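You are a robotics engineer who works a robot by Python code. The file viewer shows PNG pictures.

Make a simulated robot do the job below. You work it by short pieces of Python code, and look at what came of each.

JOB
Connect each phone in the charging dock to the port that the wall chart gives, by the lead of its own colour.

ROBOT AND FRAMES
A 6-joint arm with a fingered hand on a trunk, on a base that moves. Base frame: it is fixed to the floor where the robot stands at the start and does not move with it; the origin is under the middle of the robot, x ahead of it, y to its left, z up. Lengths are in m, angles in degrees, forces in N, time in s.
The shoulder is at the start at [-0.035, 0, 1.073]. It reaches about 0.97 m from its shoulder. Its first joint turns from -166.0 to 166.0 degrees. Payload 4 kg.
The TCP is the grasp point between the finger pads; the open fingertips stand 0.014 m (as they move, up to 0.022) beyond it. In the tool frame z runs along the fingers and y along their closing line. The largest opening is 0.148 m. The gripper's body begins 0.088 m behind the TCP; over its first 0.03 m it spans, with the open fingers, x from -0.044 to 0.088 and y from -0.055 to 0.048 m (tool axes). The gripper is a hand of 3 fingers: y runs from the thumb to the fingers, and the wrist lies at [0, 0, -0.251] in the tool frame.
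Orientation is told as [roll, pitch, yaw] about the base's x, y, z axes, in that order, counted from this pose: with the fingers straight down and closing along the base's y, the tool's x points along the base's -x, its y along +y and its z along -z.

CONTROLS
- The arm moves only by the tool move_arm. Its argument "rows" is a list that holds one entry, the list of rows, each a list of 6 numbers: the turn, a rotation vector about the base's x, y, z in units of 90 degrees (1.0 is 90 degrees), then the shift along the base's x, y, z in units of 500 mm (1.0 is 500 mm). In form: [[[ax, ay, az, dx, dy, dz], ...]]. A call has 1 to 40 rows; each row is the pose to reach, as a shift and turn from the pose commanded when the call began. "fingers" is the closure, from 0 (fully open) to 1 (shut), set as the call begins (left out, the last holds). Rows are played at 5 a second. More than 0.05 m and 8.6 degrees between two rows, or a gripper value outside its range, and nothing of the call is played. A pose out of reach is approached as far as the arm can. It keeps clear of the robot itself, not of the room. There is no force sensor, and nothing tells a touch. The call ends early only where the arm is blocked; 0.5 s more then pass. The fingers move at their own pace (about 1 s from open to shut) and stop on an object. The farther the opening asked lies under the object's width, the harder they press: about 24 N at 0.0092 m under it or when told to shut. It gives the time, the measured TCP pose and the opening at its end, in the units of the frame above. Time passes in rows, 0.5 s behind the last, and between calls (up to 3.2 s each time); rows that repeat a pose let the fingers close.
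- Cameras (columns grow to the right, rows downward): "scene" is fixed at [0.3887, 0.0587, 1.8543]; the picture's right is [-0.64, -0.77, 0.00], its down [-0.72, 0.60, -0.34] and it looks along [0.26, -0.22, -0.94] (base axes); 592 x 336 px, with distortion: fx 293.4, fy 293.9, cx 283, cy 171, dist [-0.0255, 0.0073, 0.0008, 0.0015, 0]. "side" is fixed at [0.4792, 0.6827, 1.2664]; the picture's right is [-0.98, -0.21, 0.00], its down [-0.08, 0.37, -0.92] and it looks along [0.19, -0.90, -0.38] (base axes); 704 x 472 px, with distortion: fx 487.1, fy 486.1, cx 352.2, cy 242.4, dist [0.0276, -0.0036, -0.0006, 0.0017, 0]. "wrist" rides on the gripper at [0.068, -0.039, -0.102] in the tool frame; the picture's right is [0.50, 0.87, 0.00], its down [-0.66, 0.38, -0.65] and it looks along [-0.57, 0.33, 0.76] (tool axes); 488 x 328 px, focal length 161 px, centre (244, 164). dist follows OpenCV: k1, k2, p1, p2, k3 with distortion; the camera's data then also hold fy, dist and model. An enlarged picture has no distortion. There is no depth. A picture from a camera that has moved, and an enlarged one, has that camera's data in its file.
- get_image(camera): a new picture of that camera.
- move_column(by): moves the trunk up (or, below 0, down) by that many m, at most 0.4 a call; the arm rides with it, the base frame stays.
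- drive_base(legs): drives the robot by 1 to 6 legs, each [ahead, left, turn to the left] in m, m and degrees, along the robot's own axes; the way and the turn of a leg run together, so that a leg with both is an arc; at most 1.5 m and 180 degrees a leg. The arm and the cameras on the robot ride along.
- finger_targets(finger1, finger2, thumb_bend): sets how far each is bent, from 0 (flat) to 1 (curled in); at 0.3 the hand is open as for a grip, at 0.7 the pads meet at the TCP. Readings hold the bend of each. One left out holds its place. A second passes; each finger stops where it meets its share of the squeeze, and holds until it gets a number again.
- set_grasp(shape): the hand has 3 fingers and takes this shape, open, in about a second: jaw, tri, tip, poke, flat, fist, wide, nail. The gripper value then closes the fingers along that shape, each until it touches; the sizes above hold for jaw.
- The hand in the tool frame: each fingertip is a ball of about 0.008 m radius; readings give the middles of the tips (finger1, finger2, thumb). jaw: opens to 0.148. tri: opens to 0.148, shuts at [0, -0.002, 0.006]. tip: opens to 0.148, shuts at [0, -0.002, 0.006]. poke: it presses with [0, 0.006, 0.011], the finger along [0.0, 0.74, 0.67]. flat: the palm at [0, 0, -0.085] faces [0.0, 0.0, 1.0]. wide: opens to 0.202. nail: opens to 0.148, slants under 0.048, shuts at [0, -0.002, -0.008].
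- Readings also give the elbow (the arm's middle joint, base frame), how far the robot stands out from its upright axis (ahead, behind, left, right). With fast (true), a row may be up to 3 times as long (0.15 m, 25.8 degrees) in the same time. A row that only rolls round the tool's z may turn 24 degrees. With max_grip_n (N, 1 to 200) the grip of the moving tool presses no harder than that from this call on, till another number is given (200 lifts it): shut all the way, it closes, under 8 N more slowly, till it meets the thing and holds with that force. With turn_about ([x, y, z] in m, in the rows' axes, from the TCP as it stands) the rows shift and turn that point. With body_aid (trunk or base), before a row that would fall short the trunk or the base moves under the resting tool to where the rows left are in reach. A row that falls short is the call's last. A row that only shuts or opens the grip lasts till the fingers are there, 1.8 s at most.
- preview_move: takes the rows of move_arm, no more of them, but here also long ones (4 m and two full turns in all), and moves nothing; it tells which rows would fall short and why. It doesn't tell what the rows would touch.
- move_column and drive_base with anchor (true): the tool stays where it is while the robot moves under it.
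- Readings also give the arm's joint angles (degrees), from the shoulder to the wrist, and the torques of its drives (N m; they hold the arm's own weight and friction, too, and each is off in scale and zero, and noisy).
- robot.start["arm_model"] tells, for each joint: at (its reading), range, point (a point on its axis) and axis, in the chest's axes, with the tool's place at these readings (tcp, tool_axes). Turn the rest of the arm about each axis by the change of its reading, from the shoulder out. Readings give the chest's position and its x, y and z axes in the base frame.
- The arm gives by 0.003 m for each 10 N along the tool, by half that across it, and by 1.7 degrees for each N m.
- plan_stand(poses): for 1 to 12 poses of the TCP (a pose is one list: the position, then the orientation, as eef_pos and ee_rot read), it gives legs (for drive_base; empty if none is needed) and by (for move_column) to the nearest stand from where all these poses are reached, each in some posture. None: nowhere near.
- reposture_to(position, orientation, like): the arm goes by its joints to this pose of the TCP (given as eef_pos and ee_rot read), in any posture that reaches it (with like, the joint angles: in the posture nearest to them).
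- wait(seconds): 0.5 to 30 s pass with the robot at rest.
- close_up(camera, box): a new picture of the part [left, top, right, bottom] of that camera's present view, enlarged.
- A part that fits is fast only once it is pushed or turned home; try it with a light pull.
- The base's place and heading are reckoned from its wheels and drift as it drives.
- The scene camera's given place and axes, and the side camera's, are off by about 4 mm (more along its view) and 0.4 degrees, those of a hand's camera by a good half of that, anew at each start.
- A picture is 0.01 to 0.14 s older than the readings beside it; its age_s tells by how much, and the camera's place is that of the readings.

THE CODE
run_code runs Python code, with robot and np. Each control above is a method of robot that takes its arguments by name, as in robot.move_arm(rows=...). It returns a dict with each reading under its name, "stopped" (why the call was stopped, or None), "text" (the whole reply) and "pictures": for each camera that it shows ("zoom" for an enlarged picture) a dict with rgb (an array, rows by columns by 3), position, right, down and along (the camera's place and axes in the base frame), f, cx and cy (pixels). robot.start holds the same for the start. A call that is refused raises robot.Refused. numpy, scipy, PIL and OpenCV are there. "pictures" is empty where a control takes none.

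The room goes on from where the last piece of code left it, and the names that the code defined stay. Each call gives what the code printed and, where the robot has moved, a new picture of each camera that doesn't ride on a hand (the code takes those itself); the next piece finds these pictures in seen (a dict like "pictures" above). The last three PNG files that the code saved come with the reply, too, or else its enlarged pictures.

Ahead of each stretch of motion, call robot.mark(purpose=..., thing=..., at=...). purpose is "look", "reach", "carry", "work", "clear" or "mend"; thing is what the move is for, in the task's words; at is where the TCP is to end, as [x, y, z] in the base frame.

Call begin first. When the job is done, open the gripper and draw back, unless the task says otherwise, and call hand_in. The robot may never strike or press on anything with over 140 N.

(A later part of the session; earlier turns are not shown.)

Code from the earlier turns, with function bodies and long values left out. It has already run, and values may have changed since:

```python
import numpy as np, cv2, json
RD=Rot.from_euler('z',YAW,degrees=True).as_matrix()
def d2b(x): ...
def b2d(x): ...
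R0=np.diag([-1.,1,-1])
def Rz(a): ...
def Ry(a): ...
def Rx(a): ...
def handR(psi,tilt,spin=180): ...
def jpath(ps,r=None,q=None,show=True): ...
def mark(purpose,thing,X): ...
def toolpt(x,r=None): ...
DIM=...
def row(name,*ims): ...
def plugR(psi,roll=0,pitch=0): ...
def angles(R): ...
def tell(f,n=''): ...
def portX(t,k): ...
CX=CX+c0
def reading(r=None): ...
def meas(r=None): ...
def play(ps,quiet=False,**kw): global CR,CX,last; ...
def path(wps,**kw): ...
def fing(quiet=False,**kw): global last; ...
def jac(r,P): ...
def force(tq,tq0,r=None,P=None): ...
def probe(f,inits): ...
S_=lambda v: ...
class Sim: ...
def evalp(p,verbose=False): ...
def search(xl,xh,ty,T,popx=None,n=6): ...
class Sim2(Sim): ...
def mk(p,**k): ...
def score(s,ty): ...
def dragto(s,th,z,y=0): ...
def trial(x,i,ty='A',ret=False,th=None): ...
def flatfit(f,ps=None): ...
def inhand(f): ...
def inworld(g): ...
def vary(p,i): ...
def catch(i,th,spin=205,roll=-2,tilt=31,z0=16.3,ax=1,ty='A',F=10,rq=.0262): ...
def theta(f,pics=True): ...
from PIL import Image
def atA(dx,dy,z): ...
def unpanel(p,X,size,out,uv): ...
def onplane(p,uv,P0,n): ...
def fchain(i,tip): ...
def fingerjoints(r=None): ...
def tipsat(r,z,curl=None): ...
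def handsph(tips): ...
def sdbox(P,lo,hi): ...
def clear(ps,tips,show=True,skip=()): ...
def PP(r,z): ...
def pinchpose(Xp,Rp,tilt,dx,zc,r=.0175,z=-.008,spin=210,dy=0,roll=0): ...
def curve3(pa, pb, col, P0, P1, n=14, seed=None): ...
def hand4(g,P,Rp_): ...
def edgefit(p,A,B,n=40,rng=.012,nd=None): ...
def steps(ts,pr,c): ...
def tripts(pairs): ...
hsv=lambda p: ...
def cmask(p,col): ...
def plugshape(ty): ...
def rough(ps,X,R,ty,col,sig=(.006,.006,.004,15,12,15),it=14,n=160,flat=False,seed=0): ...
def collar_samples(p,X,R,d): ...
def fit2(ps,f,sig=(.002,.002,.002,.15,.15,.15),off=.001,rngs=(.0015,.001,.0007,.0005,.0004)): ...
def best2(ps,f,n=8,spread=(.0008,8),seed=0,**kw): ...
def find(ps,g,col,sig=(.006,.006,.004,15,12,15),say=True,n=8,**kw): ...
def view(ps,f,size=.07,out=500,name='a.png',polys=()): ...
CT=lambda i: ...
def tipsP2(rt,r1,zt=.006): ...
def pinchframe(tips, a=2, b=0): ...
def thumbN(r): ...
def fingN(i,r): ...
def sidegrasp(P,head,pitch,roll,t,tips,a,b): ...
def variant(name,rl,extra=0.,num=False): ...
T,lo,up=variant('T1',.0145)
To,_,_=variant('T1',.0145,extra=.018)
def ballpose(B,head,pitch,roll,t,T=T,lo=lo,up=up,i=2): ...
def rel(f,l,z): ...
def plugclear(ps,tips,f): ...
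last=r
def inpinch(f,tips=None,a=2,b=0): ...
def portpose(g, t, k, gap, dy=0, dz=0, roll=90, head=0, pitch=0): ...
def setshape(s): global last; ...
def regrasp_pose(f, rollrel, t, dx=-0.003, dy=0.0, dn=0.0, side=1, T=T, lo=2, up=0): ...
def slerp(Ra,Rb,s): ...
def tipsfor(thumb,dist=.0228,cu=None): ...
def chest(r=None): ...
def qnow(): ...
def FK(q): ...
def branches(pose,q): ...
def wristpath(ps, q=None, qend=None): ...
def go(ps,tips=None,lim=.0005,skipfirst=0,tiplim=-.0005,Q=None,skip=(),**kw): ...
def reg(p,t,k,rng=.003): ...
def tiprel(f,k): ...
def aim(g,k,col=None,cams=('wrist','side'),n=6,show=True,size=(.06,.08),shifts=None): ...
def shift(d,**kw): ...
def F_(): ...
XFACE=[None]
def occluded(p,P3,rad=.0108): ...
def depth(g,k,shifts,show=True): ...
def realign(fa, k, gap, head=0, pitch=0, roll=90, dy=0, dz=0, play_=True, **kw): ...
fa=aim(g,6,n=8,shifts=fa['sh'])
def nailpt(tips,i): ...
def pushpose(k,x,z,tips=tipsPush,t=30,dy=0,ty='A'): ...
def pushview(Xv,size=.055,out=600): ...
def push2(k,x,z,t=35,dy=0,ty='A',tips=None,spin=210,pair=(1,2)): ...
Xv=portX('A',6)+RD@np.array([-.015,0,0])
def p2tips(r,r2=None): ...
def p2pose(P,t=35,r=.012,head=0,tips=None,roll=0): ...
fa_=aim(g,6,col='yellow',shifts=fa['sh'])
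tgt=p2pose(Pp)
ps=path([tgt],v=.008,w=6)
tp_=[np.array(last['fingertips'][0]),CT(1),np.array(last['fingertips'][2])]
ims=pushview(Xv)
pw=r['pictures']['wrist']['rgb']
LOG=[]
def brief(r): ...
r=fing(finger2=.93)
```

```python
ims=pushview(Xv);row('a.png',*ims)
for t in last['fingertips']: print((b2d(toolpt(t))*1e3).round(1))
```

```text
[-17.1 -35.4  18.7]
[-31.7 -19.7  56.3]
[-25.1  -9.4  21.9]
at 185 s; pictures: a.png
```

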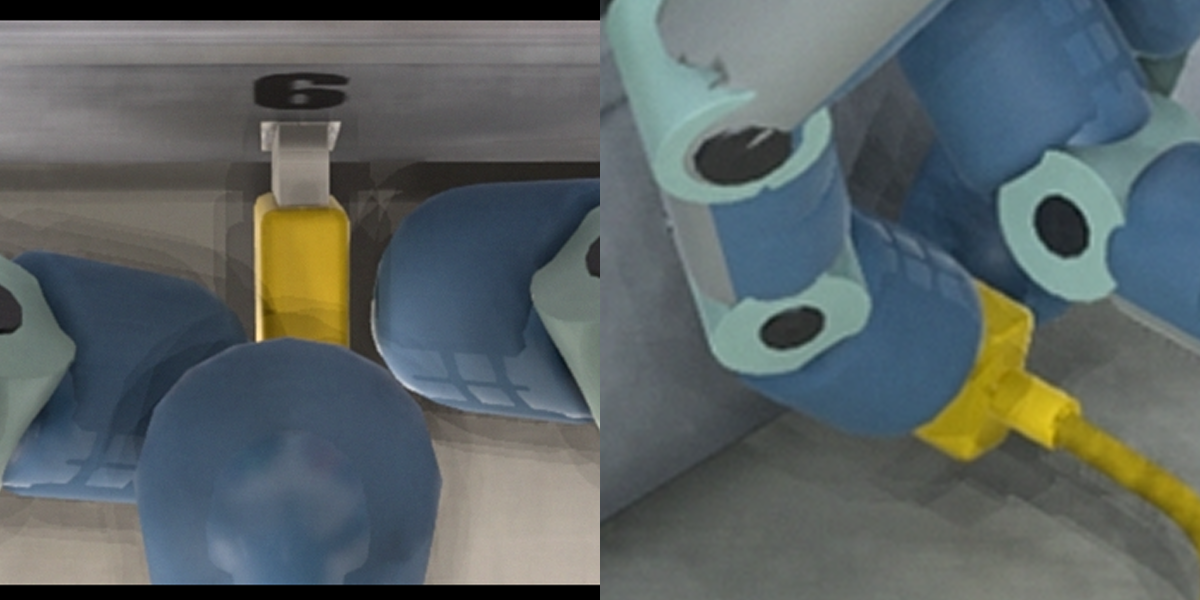

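```python
r=fing(finger2=1.0,thumb_bend=.60)
g=dict(fa_,R=plugR(0,90,8),X=portX('A',6)-plugR(0,90,8)[:,0]*.0175)
XFACE[0]=0.
fb=depth(g,6,fa['sh'])
XFACE[0]=None;tell(fb)
```

```text
t 185.7  D [-28.5 -18.5  18. ] read-cmd [ 1.9  1.3 -0.8] bend [0.64, 1.0, 0.62] tips [[16.9, 9.8, 5.9], [17.6, -10.4, -44.9], [0.1, -18.2, -1.2]] F [ 0.7 -0.2 -0.6]
tip-port wrist [3.  0.1 0.8] side [3.2 0.2 0.9] [ 0.4 12.9 92.7] inl 0.88
 pos mm [-17.  -21.1  14.2] head,pitch,roll [ 0.4 12.9 92.7] sd [0.12 0.73 0.05 0.3  0.19 0.54] inl 0.88/114
at 186 s; pictures: scene, side, a.png
```

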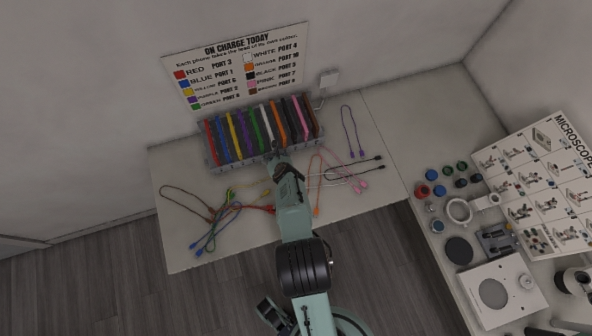

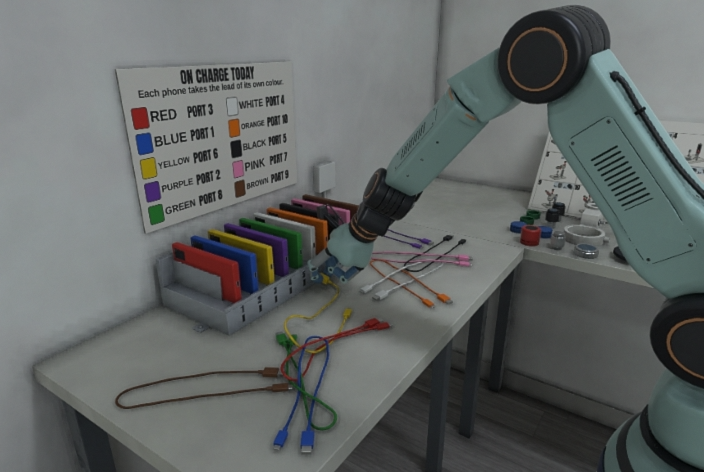

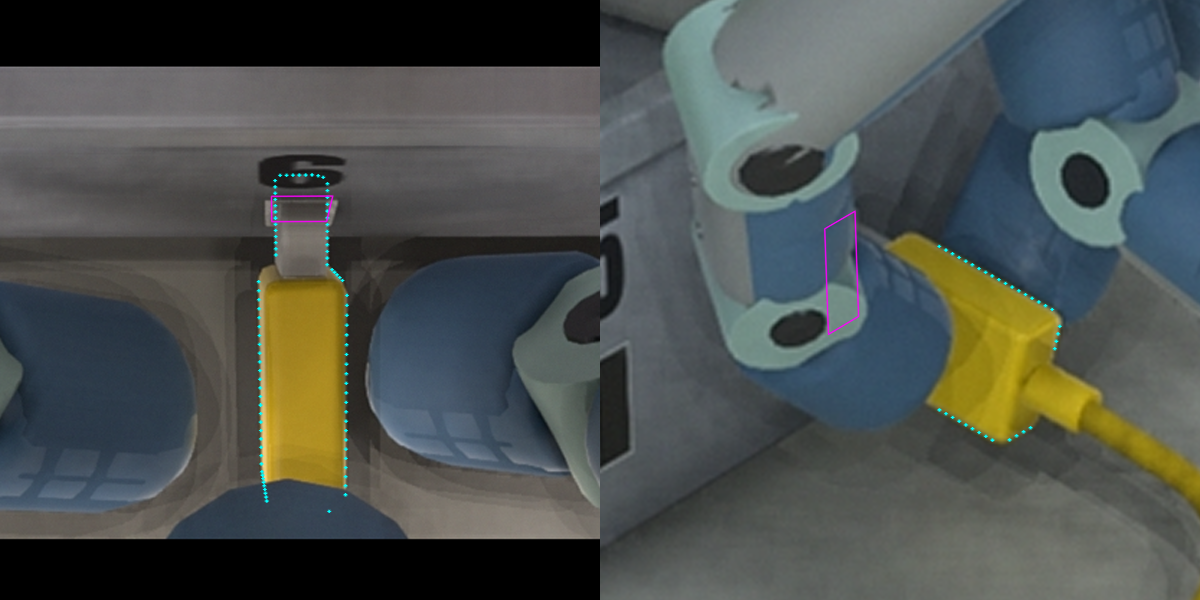

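```python
def tipsTN(rt=.0115,zt=-.002,chord=.020): return tipsfor([0,-rt,zt],dist=chord)
Tn=tipsTN();print(np.array(Tn)*1e3)
tgt=p2pose([-.0195,-.0211,.0142],35,tips=Tn)
ps=path([tgt],v=.004,w=6)
Q,E=jpath(ps)
print(plugclear(ps,last['fingertips'],fb))
clear([p2pose([-.014,-.0211,.018],35,tips=Tn)],Tn);clear([tgt],Tn)
for t in last['fingertips']: print((b2d(tgt[0]+tgt[1]@t)*1e3).round(1))
```

```text
[[  8.3138   4.8      6.    ]
 [ 12.9904  -7.5    -45.    ]
 [  0.     -11.5     -2.    ]]
n 6 end [ 20.  24. 101. -52.  24. 172.] min|j5| 6.0 maxstep [ 3.  1.  3. 58.  7. 59.] err 18.5
(np.float64(-0.0001), 'nail3', 5)
table:15.3 f3L1@0 | table:4.9 nail1@0 | dock:-1.1 f3L1@0 | dock:-0.6 f3L2@0 | ph5:6.8 cam@0 | ph5:16.1 f3L2@0
table:11.5 f3L1@0 | table:1.1 nail1@0 | dock:4.4 f3L1@0 | dock:4.9 f3L2@0 | ph5:6.9 cam@0 | ph5:22.4 f3L2@0
[-17.1 -38.7  20.1]
[-31.7  -2.2  58.1]
[-15.2  -6.   13.5]
at 186 s; pictures: none, as the robot has not moved
```

```python
TZ=[np.array([.0061,.0035,.0055]),np.array([-.0061,.0035,.0055]),np.array([0,-.0175,.006])]
TZo=[TZ[0],TZ[1],np.array([0,-.030,.006])]
OZ=np.array([0,-.007,.0057])
def zpose(P,t=35,head=0,spin=180): R=handR(head,t,spin);return d2b(P)-R@OZ,R
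for spin in (180,0):
  for x in (-.0145,-.0165):
    for t in (30,35,40,45): print(spin,x,t,end=' ');clear([zpose([x,-.021,.018],t,spin=spin)],TZ)
```

```text
180 -0.0145 30 table:8.6 f2L1@0 | table:4.3 nail3@0 | dock:-7.3 f1L1@0 | dock:-6.8 f1L2@0 | ph6:6.7 f1L1@0 | ph6:7.2 f1L2@0
180 -0.0145 35 table:6.4 f2L1@0 | table:4.5 nail3@0 | dock:-5.3 f1L1@0 | dock:-4.8 f1L2@0 | ph6:7.5 f1L1@0 | ph6:8.0 f1L2@0
180 -0.0145 40 table:4.3 f2L1@0 | table:4.7 nail3@0 | dock:-3.3 f1L1@0 | dock:-2.8 f1L2@0 | ph6:8.6 f1L1@0 | ph6:9.1 f1L2@0
180 -0.0145 45 table:2.2 f2L1@0 | table:2.7 f2L2@0 | dock:-1.3 f1L1@0 | dock:-0.8 f1L2@0 | ph6:9.9 f1L1@0 | ph6:10.4 f1L2@0
180 -0.0165 30 table:8.6 f2L1@0 | table:4.3 nail3@0 | dock:-5.3 f1L1@0 | dock:-4.8 f1L2@0 | ph6:7.8 f1L1@0 | ph6:8.3 f1L2@0
180 -0.0165 35 table:6.4 f2L1@0 | table:4.5 nail3@0 | dock:-3.3 f1L1@0 | dock:-2.8 f1L2@0 | ph6:8.8 f1L1@0 | ph6:9.3 f1L2@0
180 -0.0165 40 table:4.3 f2L1@0 | table:4.7 nail3@0 | dock:-1.3 f1L1@0 | dock:-0.8 f1L2@0 | ph6:10.0 f1L1@0 | ph6:10.5 f1L2@0
180 -0.0165 45 table:2.2 f2L1@0 | table:2.7 f2L2@0 | dock:0.7 f1L1@0 | dock:1.2 f1L2@0 | ph6:11.5 f1L1@0 | ph6:12.0 f1L2@0
0 -0.0145 30 table:8.6 f1L1@0 | table:4.3 nail3@0 | dock:-7.3 f2L1@0 | dock:-6.8 f2L2@0 | ph6:6.7 f2L1@0 | ph6:7.2 f2L2@0
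0 -0.0145 35 table:6.4 f1L1@0 | table:4.5 nail3@0 | dock:-5.3 f2L1@0 | dock:-4.8 f2L2@0 | ph6:7.5 f2L1@0 | ph6:8.0 f2L2@0
0 -0.0145 40 table:4.3 f1L1@0 | table:4.7 nail3@0 | dock:-3.3 f2L1@0 | dock:-2.8 f2L2@0 | ph6:8.6 f2L1@0 | ph6:9.1 f2L2@0
0 -0.0145 45 table:2.2 f1L1@0 | table:2.7 f1L2@0 | dock:-1.3 f2L1@0 | dock:-0.8 f2L2@0 | ph6:9.9 f2L1@0 | ph6:10.4 f2L2@0
0 -0.0165 30 table:8.6 f1L1@0 | table:4.3 nail3@0 | dock:-5.3 f2L1@0 | dock:-4.8 f2L2@0 | ph6:7.8 f2L1@0 | ph6:8.3 f2L2@0
0 -0.0165 35 table:6.4 f1L1@0 | table:4.5 nail3@0 | dock:-3.3 f2L1@0 | dock:-2.8 f2L2@0 | ph6:8.8 f2L1@0 | ph6:9.3 f2L2@0
0 -0.0165 40 table:4.3 f1L1@0 | table:4.7 nail3@0 | dock:-1.3 f2L1@0 | dock:-0.8 f2L2@0 | ph6:10.0 f2L1@0 | ph6:10.5 f2L2@0
0 -0.0165 45 table:2.2 f1L1@0 | table:2.7 f1L2@0 | dock:0.7 f2L1@0 | dock:1.2 f2L2@0 | ph6:11.5 f2L1@0 | ph6:12.0 f2L2@0
at 186 s; pictures: none, as the robot has not moved
```

```python
XE=-.3052
def canti(alpha,droop=20,over=.022,y=0.,side=1):
    # plug beyond the front edge; heading turned away from the hand's side by alpha
    head=180-side*alpha;R=plugR(head,0,-droop);E=np.array([XE,y,.004]);u=RD.T@R[:,0]
    return dict(X=d2b(E+u*over+[0,0,0]),R=R,ty='A',d=DIM['A'])
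def zregrasp(f,roll,t,dx=-.003,dy=0,dn=0,side=1,spin=180):
    R=f['R']@Rx(-side*roll)@Ry(-t)@Rz(spin)@R0;return f['X']+f['R']@np.array([dx,dy,dn])-R@OZ,R
for al in (0,20,30,40,50,60):
  for t in (15,25,35):
    f=canti(al,over=.022/np.cos(np.radians(al))**.5);s=''
    for ro in (90,75,60):
        a=clear([zregrasp(f,ro,t)],TZo,show=False);b=clear([regrasp_pose(f,ro,t,T=T,lo=2,up=0)],To,show=False)
        s+=f" | r{ro} Z {min(a['table'][0],a['tabletip'][0])*1e3:.0f} {a['table'][1]} P2 {min(b['table'][0],b['tabletip'][0])*1e3:.0f} {b['table'][1]}"
    print(al,t,s)
```

```text
0 15  | r90 Z -30 palm P2 -31 wrist | r75 Z -17 f3L0 P2 -13 palm | r60 Z -10 f3L0 P2 3 f3L0
0 25  | r90 Z -28 palm P2 -30 palm | r75 Z -22 f3L0 P2 -16 f3L0 | r60 Z -18 f3L0 P2 -6 f3L0
0 35  | r90 Z -24 f3L0 P2 -27 palm | r75 Z -22 f3L0 P2 -22 f3L0 | r60 Z -22 f3L0 P2 -12 f3L0
20 15  | r90 Z -4 wrist P2 -12 wrist | r75 Z 2 f3L1 P2 7 f2L1 | r60 Z 7 f3L1 P2 7 f3L1
20 25  | r90 Z -15 palm P2 -20 wrist | r75 Z -4 f3L0 P2 4 palm | r60 Z 4 f3L0 P2 8 f3L1
20 35  | r90 Z -24 f3L0 P2 -24 palm | r75 Z -14 f3L0 P2 -5 palm | r60 Z -6 f3L0 P2 6 f3L0
30 15  | r90 Z 2 f3L1 P2 3 f2L1 | r75 Z 4 f3L1 P2 5 f2L1 | r60 Z 5 f3L1 P2 6 f3L1
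30 25  | r90 Z -1 wrist P2 -9 wrist | r75 Z 4 f3L1 P2 7 f2L1 | r60 Z 5 f3L1 P2 8 f2L1
30 35  | r90 Z -15 palm P2 -14 wrist | r75 Z -2 f3L0 P2 5 palm | r60 Z 3 f3L0 P2 9 f2L1
40 15  | r90 Z -0 f3L1 P2 2 f2L0 | r75 Z 3 f3L1 P2 3 f2L0 | r60 Z 4 f2L1 P2 5 f2L1
40 25  | r90 Z 2 f3L1 P2 4 f2L1 | r75 Z 5 f3L1 P2 5 f2L1 | r60 Z 3 f2L1 P2 7 f2L1
40 35  | r90 Z 0 f3L1 P2 -5 wrist | r75 Z 5 f3L1 P2 7 f2L1 | r60 Z 2 f2L1 P2 9 f2L1
50 15  | r90 Z -2 f3L1 P2 0 f2L0 | r75 Z 2 f2L1 P2 2 f2L0 | r60 Z 2 f2L1 P2 5 f2L0
50 25  | r90 Z -1 f3L1 P2 1 f2L0 | r75 Z 4 f3L1 P2 3 f2L0 | r60 Z 1 f2L1 P2 6 f2L1
50 35  | r90 Z 1 f3L1 P2 3 f2L1 | r75 Z 3 f3L1 P2 5 f2L1 | r60 Z 0 f2L1 P2 7 f2L1
60 15  | r90 Z -3 f3L1 P2 -2 f3L1 | r75 Z 1 f2L1 P2 0 f2L0 | r60 Z -0 f2L1 P2 4 f2L0
60 25  | r90 Z -2 f3L1 P2 -1 f2L0 | r75 Z 1 f2L1 P2 1 f2L0 | r60 Z -1 f2L1 P2 4 f2L0
60 35  | r90 Z -1 f3L1 P2 0 f2L1 | r75 Z 1 f2L1 P2 3 f2L1 | r60 Z -2 f2L1 P2 6 f2L0
at 186 s; pictures: none, as the robot has not moved
```

```python
X0,R0c=meas()
tgt=(X0+np.array([0,0,.026]),R0c)
mark('mend','yellow lead, large plug',tgt[0])
ps=path([tgt],v=.012)
go(ps)
r=play([tgt]*3,fingers=0.76)
r=fing(finger2=1.0)
```

```text
table:25.0 f2L0@0 | table:8.6 nail1@0 | dock:8.6 f1L1@0 | dock:7.4 nail1@0 | ph7:15.8 f1L1@1 | ph6:16.2 nail1@3
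n 4 end [ 31.  18. 106.  44.  14.  74.] min|j5| 12.0 maxstep [0. 1. 0. 4. 1. 4.] err 0.0
t 187.0  D [-28.5 -18.5  44. ] read-cmd [ 0.1 -0.1 -1. ] bend [0.64, 1.0, 0.62] tips [[16.9, 9.8, 5.9], [17.6, -10.4, -44.9], [0.1, -18.2, -1.2]] F [ 1.4  0.1 -1.2]
t 189.5  D [-28.5 -18.5  44. ] read-cmd [ 0.9  0.4 -1.3] bend [0.61, 0.61, 0.6] tips [[21.6, 12.9, 6.1], [-22.0, 13.1, 5.8], [-0.7, -26.3, 6.2]] F [ 0.1  0.  -0.2]
t 190.8  D [-28.5 -18.5  44. ] read-cmd [ 0.9  0.4 -1.3] bend [0.61, 0.88, 0.6] tips [[21.6, 12.9, 6.1], [14.7, -9.3, -23.4], [-0.2, -26.3, 4.7]] F [-0.6  0.1  0.5]
at 191 s; pictures: scene, side
```

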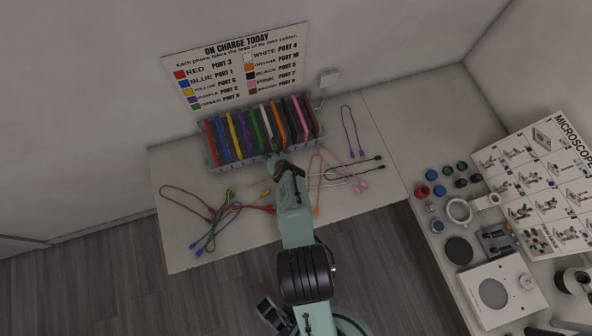

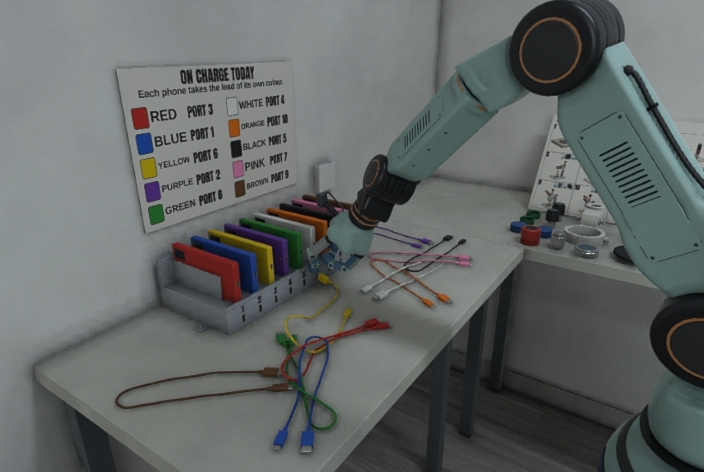

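```python
tgt=p2pose([-.0215,-.0211,.0140],35)
mark('reach','yellow lead, large plug',tgt[0])
ps=path([tgt],v=.008)
tp_=[np.array(last['fingertips'][0]),CT(1),np.array(last['fingertips'][2])]
print(plugclear(ps,tp_,fb))
go(ps,tips=tp_)
tq0=last['joint torques']
ims=pushview(Xv);row('a.png',*ims)
```

```text
(np.float64(0.0091), 'f1L2', 3)
table:18.8 f2L0@5 | table:3.7 nail1@5 | dock:7.8 f1L1@2 | dock:5.0 nail1@0 | ph5:13.3 f3L1@0 | ph5:13.7 f3L2@0
n 6 end [ 30.  21. 107.  58.  11.  60.] min|j5| 11.0 maxstep [0. 1. 0. 4. 1. 4.] err 0.0
t 192.5  D [-29.9 -21.1  15.5] read-cmd [ 1.3  1.7 -1.3] bend [0.61, 1.0, 0.37] tips [[21.6, 12.9, 6.1], [18.0, -10.0, -45.3], [-0.2, -26.3, 4.7]] F [ 0.8  0.1 -0.5]
at 192 s; pictures: scene, side, a.png
```

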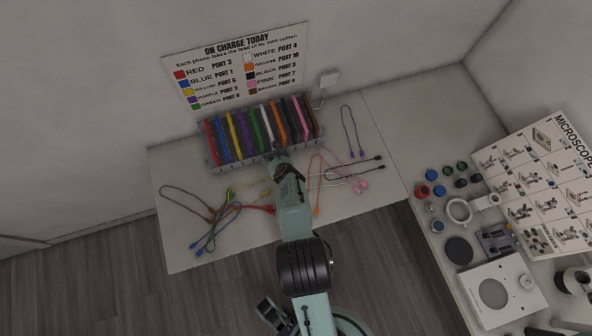

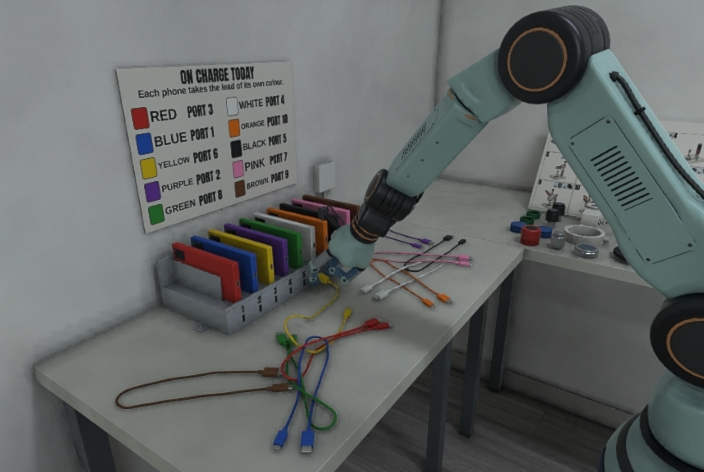

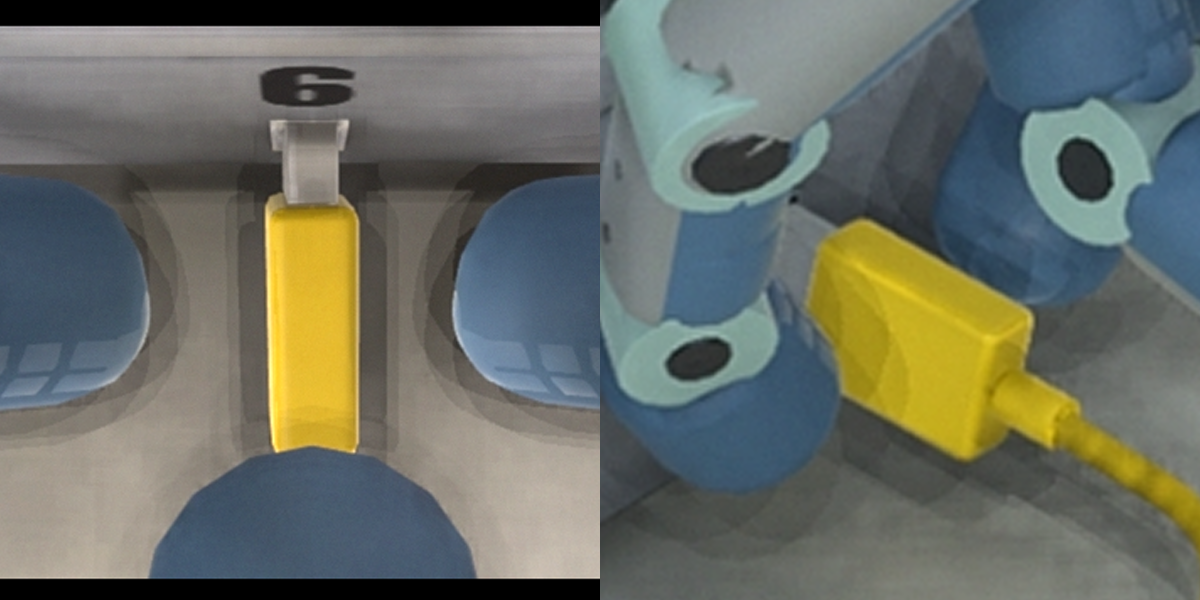

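```python
X0,R0c=meas()
tgt=(X0+RD@np.array([-.003,0,.027]),R0c)
mark('mend','yellow lead, large plug',tgt[0])
go(path([tgt],v=.012),quiet=True)
r=play([tgt],fingers=0.93)
r=fing(finger1=.61,finger2=1.0)
```

```text
table:22.6 f2L0@0 | table:7.5 nail1@0 | dock:8.9 f1L1@0 | dock:6.7 nail1@0 | ph5:15.7 f3L1@0 | ph5:16.2 f3L2@0
n 4 end [ 31.  18. 107.  47.  13.  71.] min|j5| 11.0 maxstep [0. 1. 0. 4. 1. 4.] err 0.0
t 196.0  D [-32.9 -21.1  42.5] read-cmd [-0.7  2.1 -1.6] bend [0.69, 0.69, 0.67] tips [[9.1, 4.9, 5.2], [-8.6, 4.9, 4.7], [-0.1, -11.9, 5.2]] F [-0.6 -0.   0.8]
t 197.3  D [-32.9 -21.1  42.5] read-cmd [-0.6  2.1 -1.6] bend [0.61, 0.89, 0.67] tips [[21.4, 12.1, 5.8], [17.3, -10.1, -23.3], [0.8, -13.4, 5.6]] F [-1.7 -0.5  1.2]
at 197 s; pictures: scene, side
```

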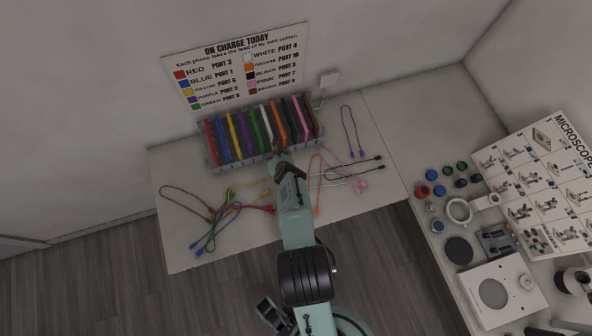

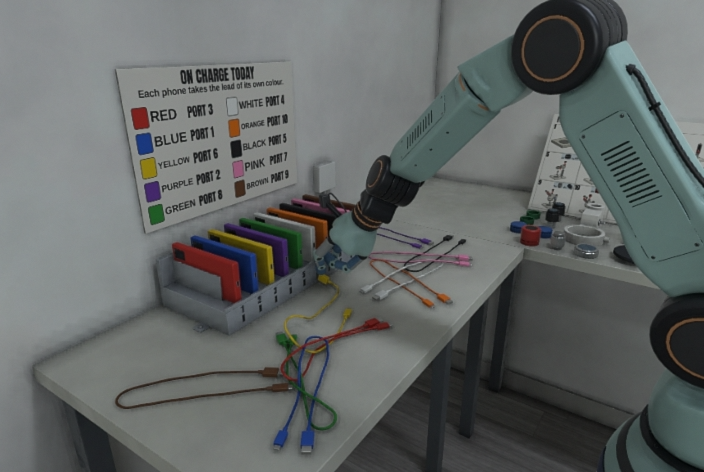

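```python
tgt=p2pose([-.0210,-.0198,.0148],35)
mark('reach','yellow lead, large plug',tgt[0])
ps=path([tgt],v=.008)
tp_=[np.array(last['fingertips'][0]),CT(1),np.array(last['fingertips'][2])]
print(plugclear(ps,tp_,fb))
go(ps,tips=tp_)
tq0=last['joint torques']
ims=pushview(Xv);row('a.png',*ims)
```

```text
(np.float64(0.0007), 'f3L2', 4)
table:19.6 f2L0@4 | table:2.3 nail3@4 | dock:8.1 f1L1@4 | dock:5.7 nail1@4 | ph7:15.5 f1L1@2 | ph7:16.0 f1L2@2
n 5 end [ 30.  21. 107.  57.  11.  61.] min|j5| 11.0 maxstep [0. 1. 0. 3. 1. 3.] err 0.0
t 198.7  D [-29.4 -19.8  16.3] read-cmd [1.2 0.8 0.5] bend [0.61, 1.0, 0.35] tips [[21.4, 12.1, 5.8], [18.1, -9.3, -46.4], [0.4, -13.9, 5.5]] F [ 1.4  0.  -1.4]
at 199 s; pictures: scene, side, a.png
```

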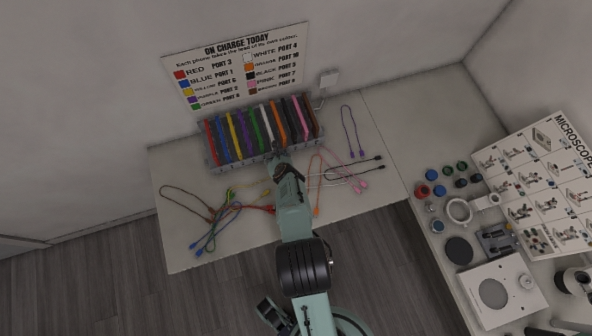

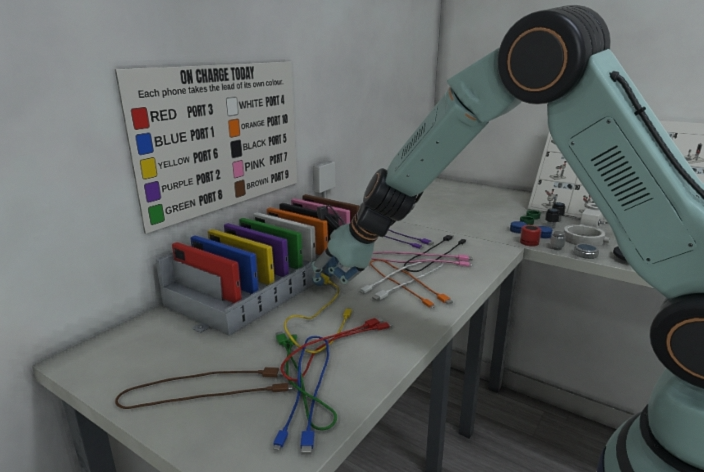

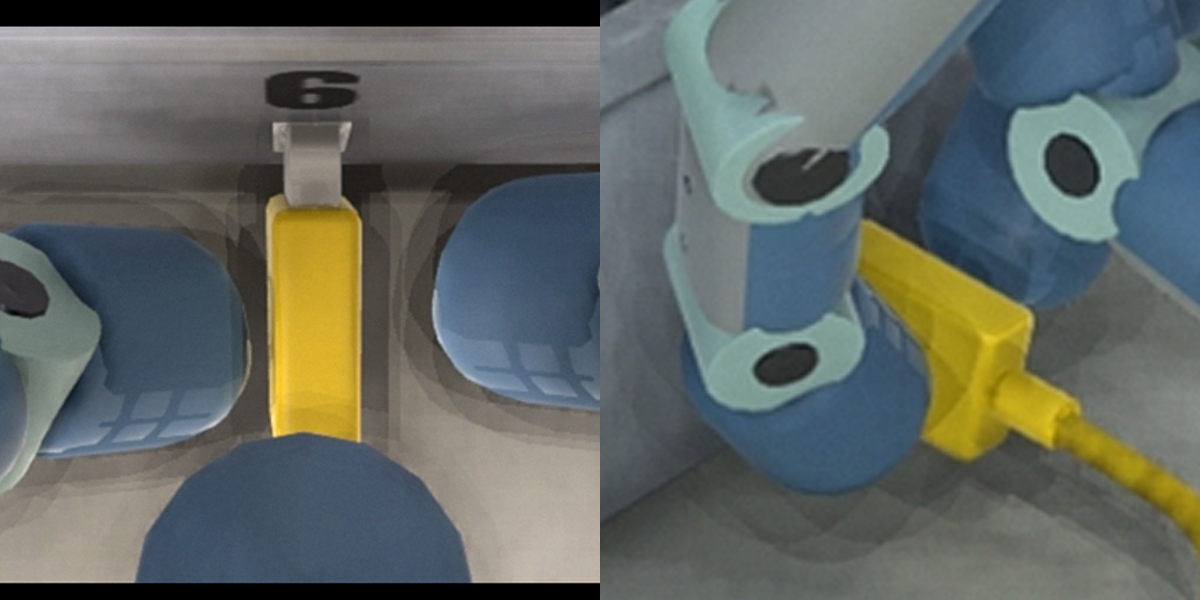

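```python
shift([0,-.0032,0],quiet=True)
r=fing(finger1=.70)
ims=pushview(Xv);row('a.png',*ims)
```

```text
table:19.6 f2L0@0 | table:2.2 nail3@0 | dock:8.1 f1L1@0 | dock:5.7 nail1@0 | ph7:16.1 f1L1@0 | ph7:16.6 f1L2@0
t 200.6  D [-29.4 -23.   16.3] read-cmd [ 0.4  2.  -0.6] bend [0.7, 1.0, 0.34] tips [[6.1, 3.8, 6.1], [18.1, -9.3, -46.4], [0.0, -15.4, 7.3]] F [-1.1  0.   1.7]
at 201 s; pictures: scene, side, a.png
```

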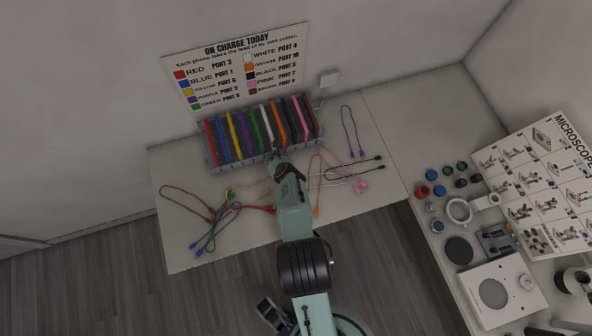

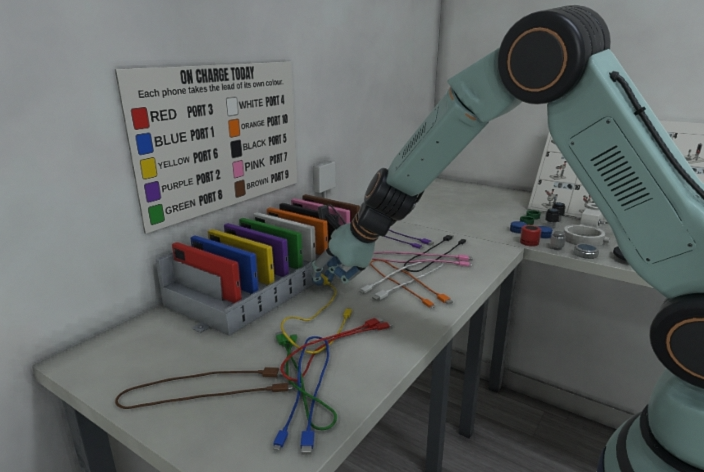

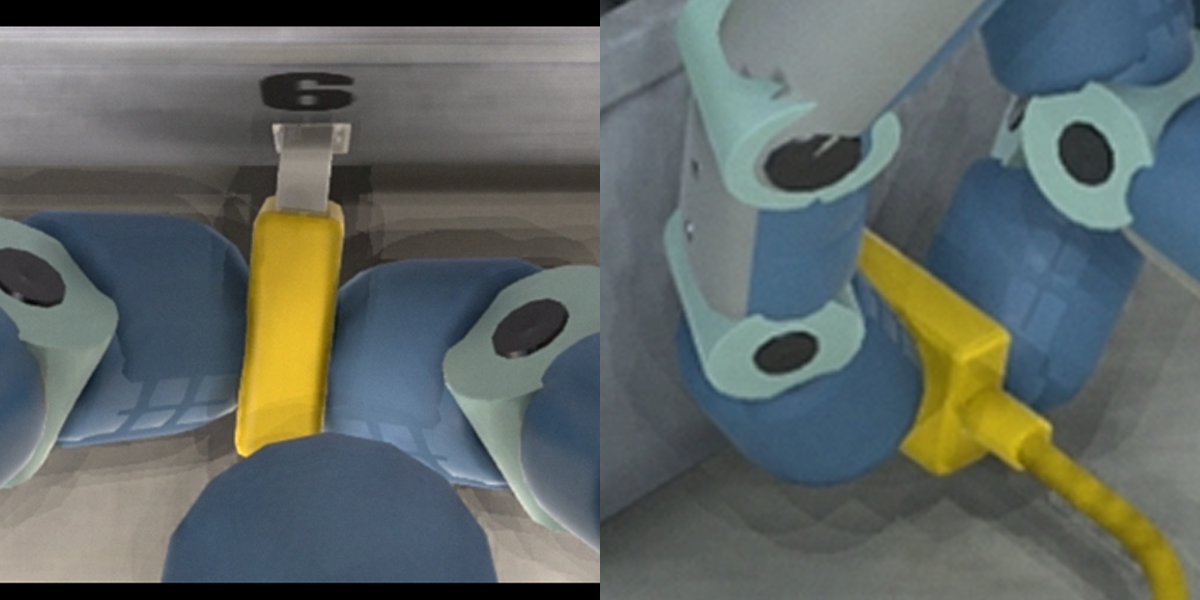

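```python
g=dict(fb,R=plugR(-5,90,13),X=portX('A',6)-plugR(-5,90,13)[:,0]*.0175)
fb=depth(g,6,fa['sh']);tell(fb);inpinch(fb)
tps=[np.array(t) for t in last['fingertips']]
o,Fp=pinchframe(tps,2,0);Pm=toolpt(o);print('pinch',b2d(Pm)*1e3,'frame',angles(meas()[1]@Fp).round(1))
print('in plug',(fb['R'].T@(Pm-fb['X'])*1e3).round(1))
```

```text
tip-port wrist [ 2.7 -1.3 -0.1] side [ 3.5 -0.9  0.3] [-8.2 12.8 89.5] inl 0.78
 pos mm [-17.1 -19.5  13.4] head,pitch,roll [-8.2 12.8 89.5] sd [0.18 0.84 0.07 0.4  0.29 0.82] inl 0.78/68
balls in plug frame [[-2.8, 2.1, -9.4], [-4.4, 0.7, 10.6]] wrist dir [-0.37  0.92  0.09]
pinch [-20.9742 -19.5021  13.9635] frame [-15.   34.1   5.1]
in plug [-3.6  1.4  0.6]
at 201 s; pictures: a.png
```

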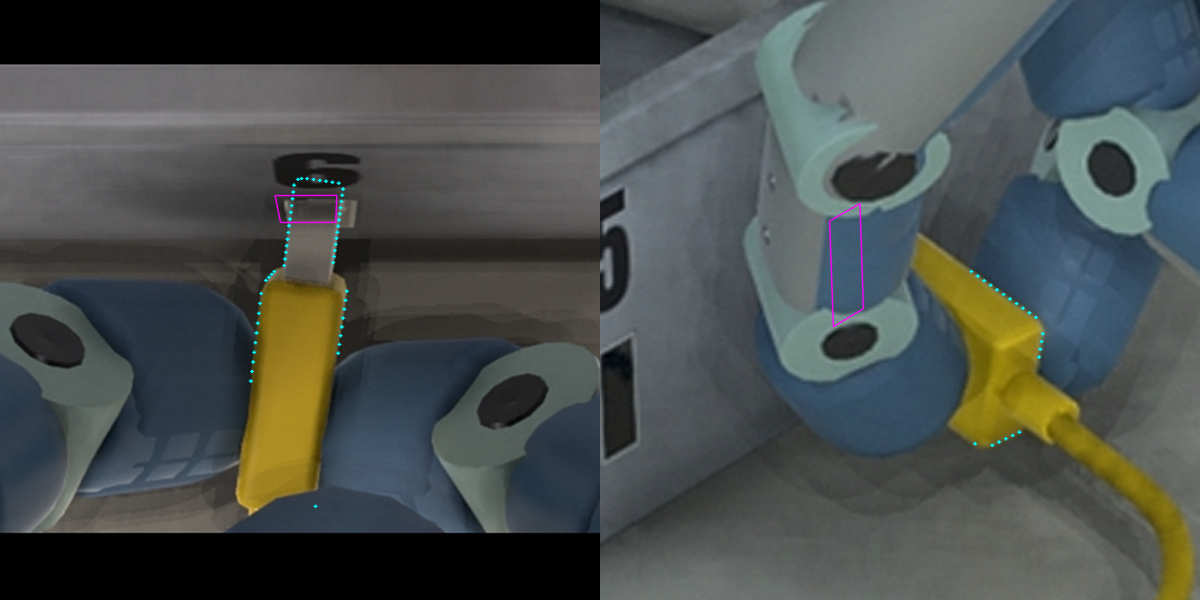

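```python
tgt=p2pose([-.0208,-.0226,.0199],35,tips=tps,head=-2)
ps=path([tgt],v=.003,w=4)
Q,E=jpath(ps);print(Q.round())
clear([p2pose([-.015,-.0226,.0199],35,tips=tps,head=-2)],tps)
mark('work','yellow lead, large plug',tgt[0])
if np.abs(np.diff(np.vstack([qnow(),Q]),axis=0)).max()>15: ps,Q=wristpath(ps);print(Q.round())
go(ps,Q=Q)
g=dict(fb,R=plugR(0,90,0),X=portX('A',6)-plugR(0,90,0)[:,0]*.0175)
fb=depth(g,6,fa['sh']);tell(fb);inpinch(fb)
```

```text
n 5 end [ 32.  21. 106.  61.  15.  45.] min|j5| 12.0 maxstep [1. 0. 0. 1. 1. 5.] err 0.0
[[ 31.  21. 107.  58.  12.  58.]
 [ 31.  21. 107.  60.  13.  54.]
 [ 32.  21. 107.  61.  14.  49.]
 [ 32.  21. 107.  61.  15.  46.]
 [ 32.  21. 106.  61.  15.  45.]]
table:24.6 f3L1@0 | table:6.0 nail1@0 | dock:3.1 f1L1@0 | dock:3.6 f1L2@0 | ph7:13.8 f1L1@0 | ph7:14.3 f1L2@0
table:19.3 f1L1@0 | table:-0.1 nail1@0 | dock:8.9 f1L1@4 | dock:9.3 nail3@0 | ph7:18.6 f1L1@4 | ph7:19.1 f1L2@4
t 202.3  D [-28.5 -27.3  22.5] read-cmd [ 0.   1.9 -1. ] bend [0.72, 1.0, 0.34] tips [[2.4, 3.7, 3.6], [18.1, -9.3, -46.4], [0.2, -17.4, 7.0]] F [-3.7  0.8  2.1]
tip-port wrist [ 2.8 -0.1  0.2] side [ 2.3 -0.4  0.2] [-0.7 -0.6 90.3] inl 0.75
 pos mm [-17.7 -20.8  18.4] head,pitch,roll [-0.7 -0.6 90.3] sd [0.73 0.84 0.06 0.46 0.25 0.88] inl 0.75/76
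balls in plug frame [[-2.4, 2.2, -10.1], [-7.6, 1.6, 10.7]] wrist dir [-0.58  0.81  0.04]
at 202 s; pictures: scene, side, a.png
```

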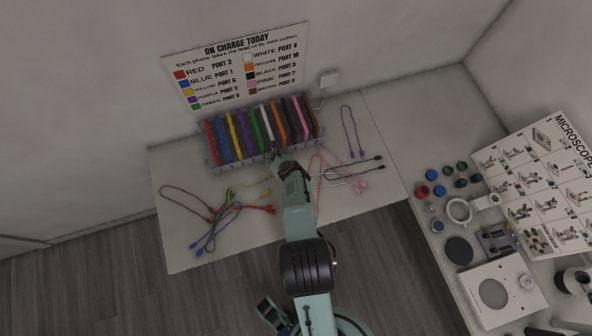

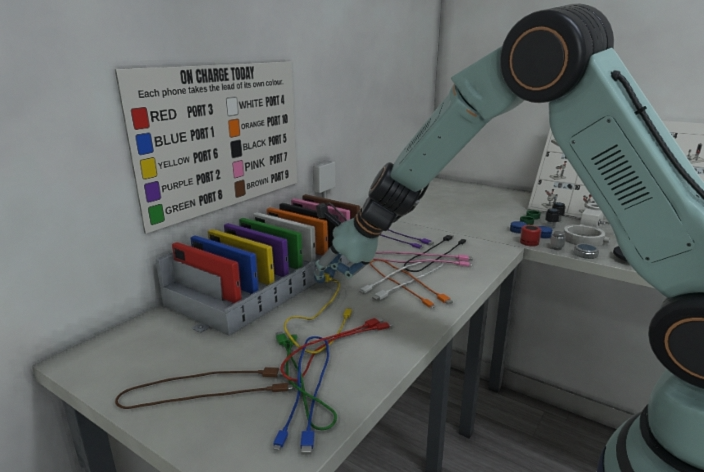

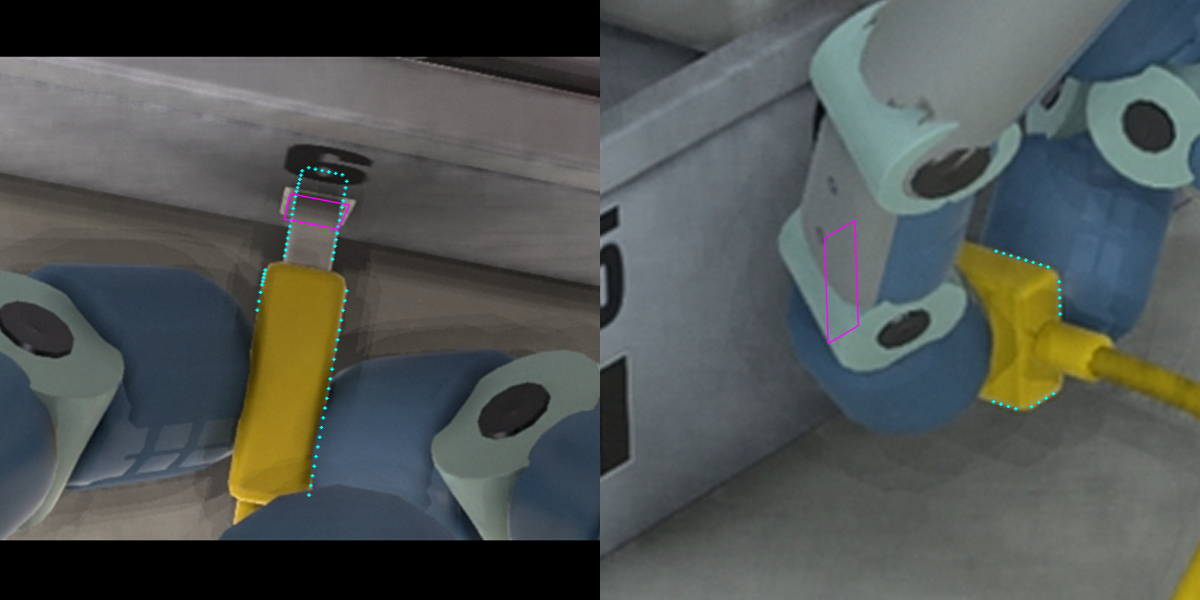

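```python
r=fing(finger1=.62)
tq0=last['joint torques']
g=dict(fb)
fb=depth(g,6,fa['sh']);tell(fb);inpinch(fb)
```

```text
t 203.2  D [-28.5 -27.3  22.5] read-cmd [ 0.2  1.8 -1.1] bend [0.63, 1.0, 0.34] tips [[17.9, 11.7, 6.2], [18.1, -9.3, -46.4], [-0.7, -17.3, 7.4]] F [-1.8 -0.2  1.2]
tip-port wrist [ 2.5  0.2 -0.1] side [ 2.2 -0.3  0.3] [ 3.8  0.7 91.1] inl 0.83
 pos mm [-18.  -22.2  17.7] head,pitch,roll [ 3.8  0.7 91.1] sd [0.16 0.66 0.06 0.39 0.25 0.82] inl 0.83/81
balls in plug frame [[-1.7, 2.0, -11.9], [2.7, 7.1, 21.9]] wrist dir [-0.57  0.82 -0.02]
at 203 s; pictures: scene, side, a.png
```

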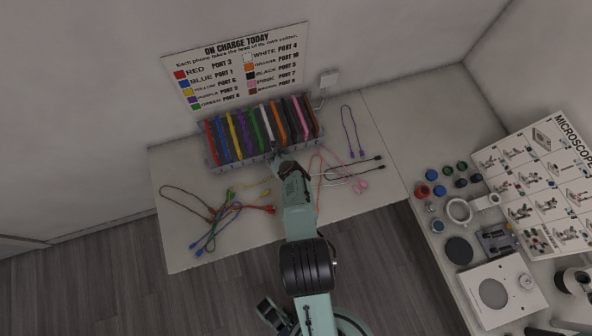

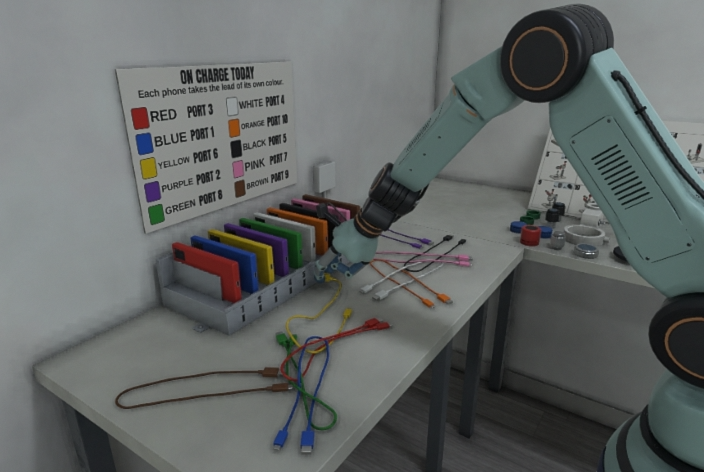

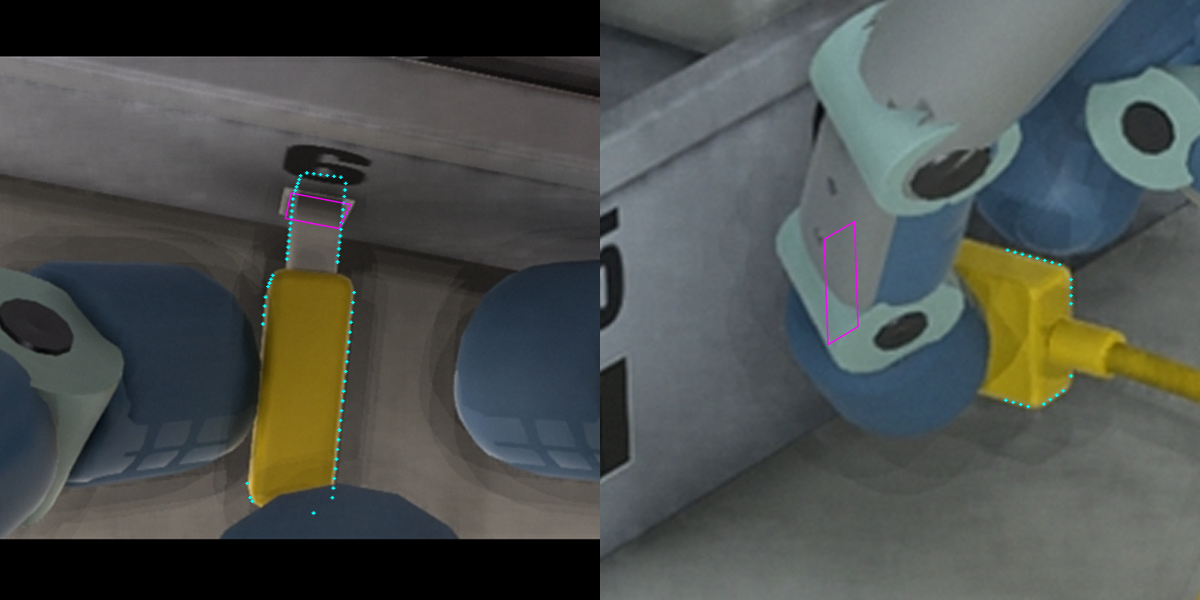

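```python
def btips(r,rt=.023): return [fingN(0,r),fingN(1,r),fingN(2,rt)]
def bpose(P,t=55,r=.0113,head=0):
    R=handR(head,t,90);return d2b(P)-R@np.array([0,r/2,.0055]),R
for t in (50,55,60):
    print(t);clear([bpose([-.0275,-.021,.0185],t)],btips(.0113));clear([bpose([-.0345,-.021,.0185],t)],btips(.023))
X0,R0c=meas()
w1=(X0+RD@np.array([-.004,.002,.026]),R0c)
hv=bpose([-.040,-.023,.046],55);tg=bpose([-.0352,-.023,.0185],55)
ps1=path([w1],v=.012);Q1,_=jpath(ps1)
ps2=path([hv,tg],v=.012,w=8,start=w1);Q2,_=jpath(ps2,q=Q1[-1]);print(Q2.round())
clear(ps2,btips(.023));print(plugclear(ps2,btips(.023),fb),plugclear(ps1,last['fingertips'],fb))
for t in btips(.023): print((b2d(tg[0]+tg[1]@t)*1e3).round(1))
```

```text
50
table:10.3 f1L1@0 | table:8.1 nail1@0 | dock:4.2 f3L1@0 | dock:0.5 f3L2@0 | ph6:5.8 f3L1@0 | ph6:6.3 f3L2@0
table:7.0 f1L1@0 | table:3.1 nail1@0 | dock:9.7 f3L1@0 | dock:7.5 f3L2@0 | ph6:12.8 f3L1@0 | ph6:13.3 f3L2@0
55
table:8.9 f1L1@0 | table:8.8 nail1@0 | dock:7.9 f3L1@0 | dock:2.0 nail3@0 | ph6:9.6 f3L1@0 | ph6:9.0 f3L2@0
table:5.3 f1L1@0 | table:3.5 nail1@0 | dock:13.6 f3L1@0 | dock:9.0 nail3@0 | ph6:16.6 f3L1@0 | ph6:15.9 f3L2@0
60
table:7.6 f1L1@0 | table:8.1 f1L2@0 | dock:11.6 f3L1@0 | dock:3.3 nail3@0 | ph6:13.5 f3L1@0 | ph6:10.8 f3L2@0
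table:3.7 f1L1@0 | table:4.0 nail1@0 | dock:17.6 f3L1@0 | dock:10.3 nail3@0 | ph6:20.5 f3L1@0 | ph6:17.8 f3L2@0
n 4 end [ 33.  18. 106.  53.  17.  54.] min|j5| 15.0 maxstep [0. 1. 0. 3. 1. 3.] err 0.0
n 14 end [ 31.  20. 122. 159.  30.  19.] min|j5| 16.0 maxstep [ 1.  1.  2. 13.  2.  6.] err 0.0
[[ 33.  18. 107.  55.  17.  52.]
 [ 33.  17. 108.  64.  16.  49.]
 [ 34.  17. 110.  77.  16.  43.]
 [ 34.  17. 112.  90.  17.  37.]
 [ 34.  17. 113. 103.  18.  32.]
 [ 34.  16. 115. 114.  19.  28.]
 [ 34.  16. 117. 125.  20.  25.]
 [ 34.  16. 119. 134.  22.  23.]
 [ 33.  16. 120. 143.  24.  22.]
 [ 32.  16. 122. 150.  26.  22.]
 [ 32.  17. 122. 155.  27.  22.]
 [ 31.  19. 122. 157.  29.  21.]
 [ 31.  20. 122. 158.  30.  20.]
 [ 31.  20. 122. 159.  30.  19.]]
table:5.3 f1L1@13 | table:3.5 nail1@13 | dock:14.3 f3L1@13 | dock:7.8 nail1@0 | ph7:13.1 f1L1@0 | ph7:13.6 f1L2@0
(np.float64(0.0014), 'nail2', 0) (np.float64(0.0003), 'f3L2', 0)
[-38.1 -42.9  13.4]
[-38.1  -3.1  13.4]
[-18.4 -23.   41.7]
at 203 s; pictures: none, as the robot has not moved
```

```python
mark('reach','yellow lead, large plug',tg[0])
go([(X0+RD@np.array([0,.002,.001]),R0c)]+path([w1],v=.012,start=(X0+RD@np.array([0,.002,.001]),R0c)),quiet=True)
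ps2=path([hv,tg],v=.012,w=8)
go(ps2,tips=btips(.023),fingers=.80)
tq0=last['joint torques']
fb=depth(fb,6,fa['sh']);tell(fb);inpinch(fb,a=1,b=0)
```

```text
table:26.1 f3L1@0 | table:6.9 nail3@0 | dock:2.7 f1L1@0 | dock:3.2 f1L2@0 | ph7:9.1 f1L1@0 | ph7:9.6 f1L2@0
n 5 end [ 33.  18. 106.  53.  17.  54.] min|j5| 15.0 maxstep [0. 1. 0. 3. 1. 3.] err 0.0
table:5.3 f1L1@13 | table:3.5 nail1@13 | dock:14.3 f3L1@13 | dock:7.8 nail1@0 | ph7:13.1 f1L1@0 | ph7:13.6 f1L2@0
n 14 end [ 31.  20. 122. 159.  30.  19.] min|j5| 16.0 maxstep [ 1.  1.  2. 13.  2.  6.] err 0.0
t 207.8  D [-36.5 -23.   26.3] read-cmd [ 0.7  1.1 -1. ] bend [0.62, 0.62, 0.63] tips [[20.4, 11.5, 6.6], [-20.4, 11.5, 5.1], [-0.2, -21.8, 6.2]] F [ 0.3 -2.6 -3.4]
tip-port wrist [ 3.4  1.  -0.1] side [ 3.6  1.1 -0.1] [ 5.8  1.5 91.2] inl 0.16
 pos mm [-16.9 -22.1  17.3] head,pitch,roll [ 5.8  1.5 91.2] sd [0.42 0.6  0.35 1.41 0.9  1.28] inl 0.16/102
balls in plug frame [[-19.9, -3.3, -21.5], [-22.9, -3.3, 19.2]] wrist dir [-0.8   0.59 -0.1 ]
at 208 s; pictures: scene, side, a.png
```

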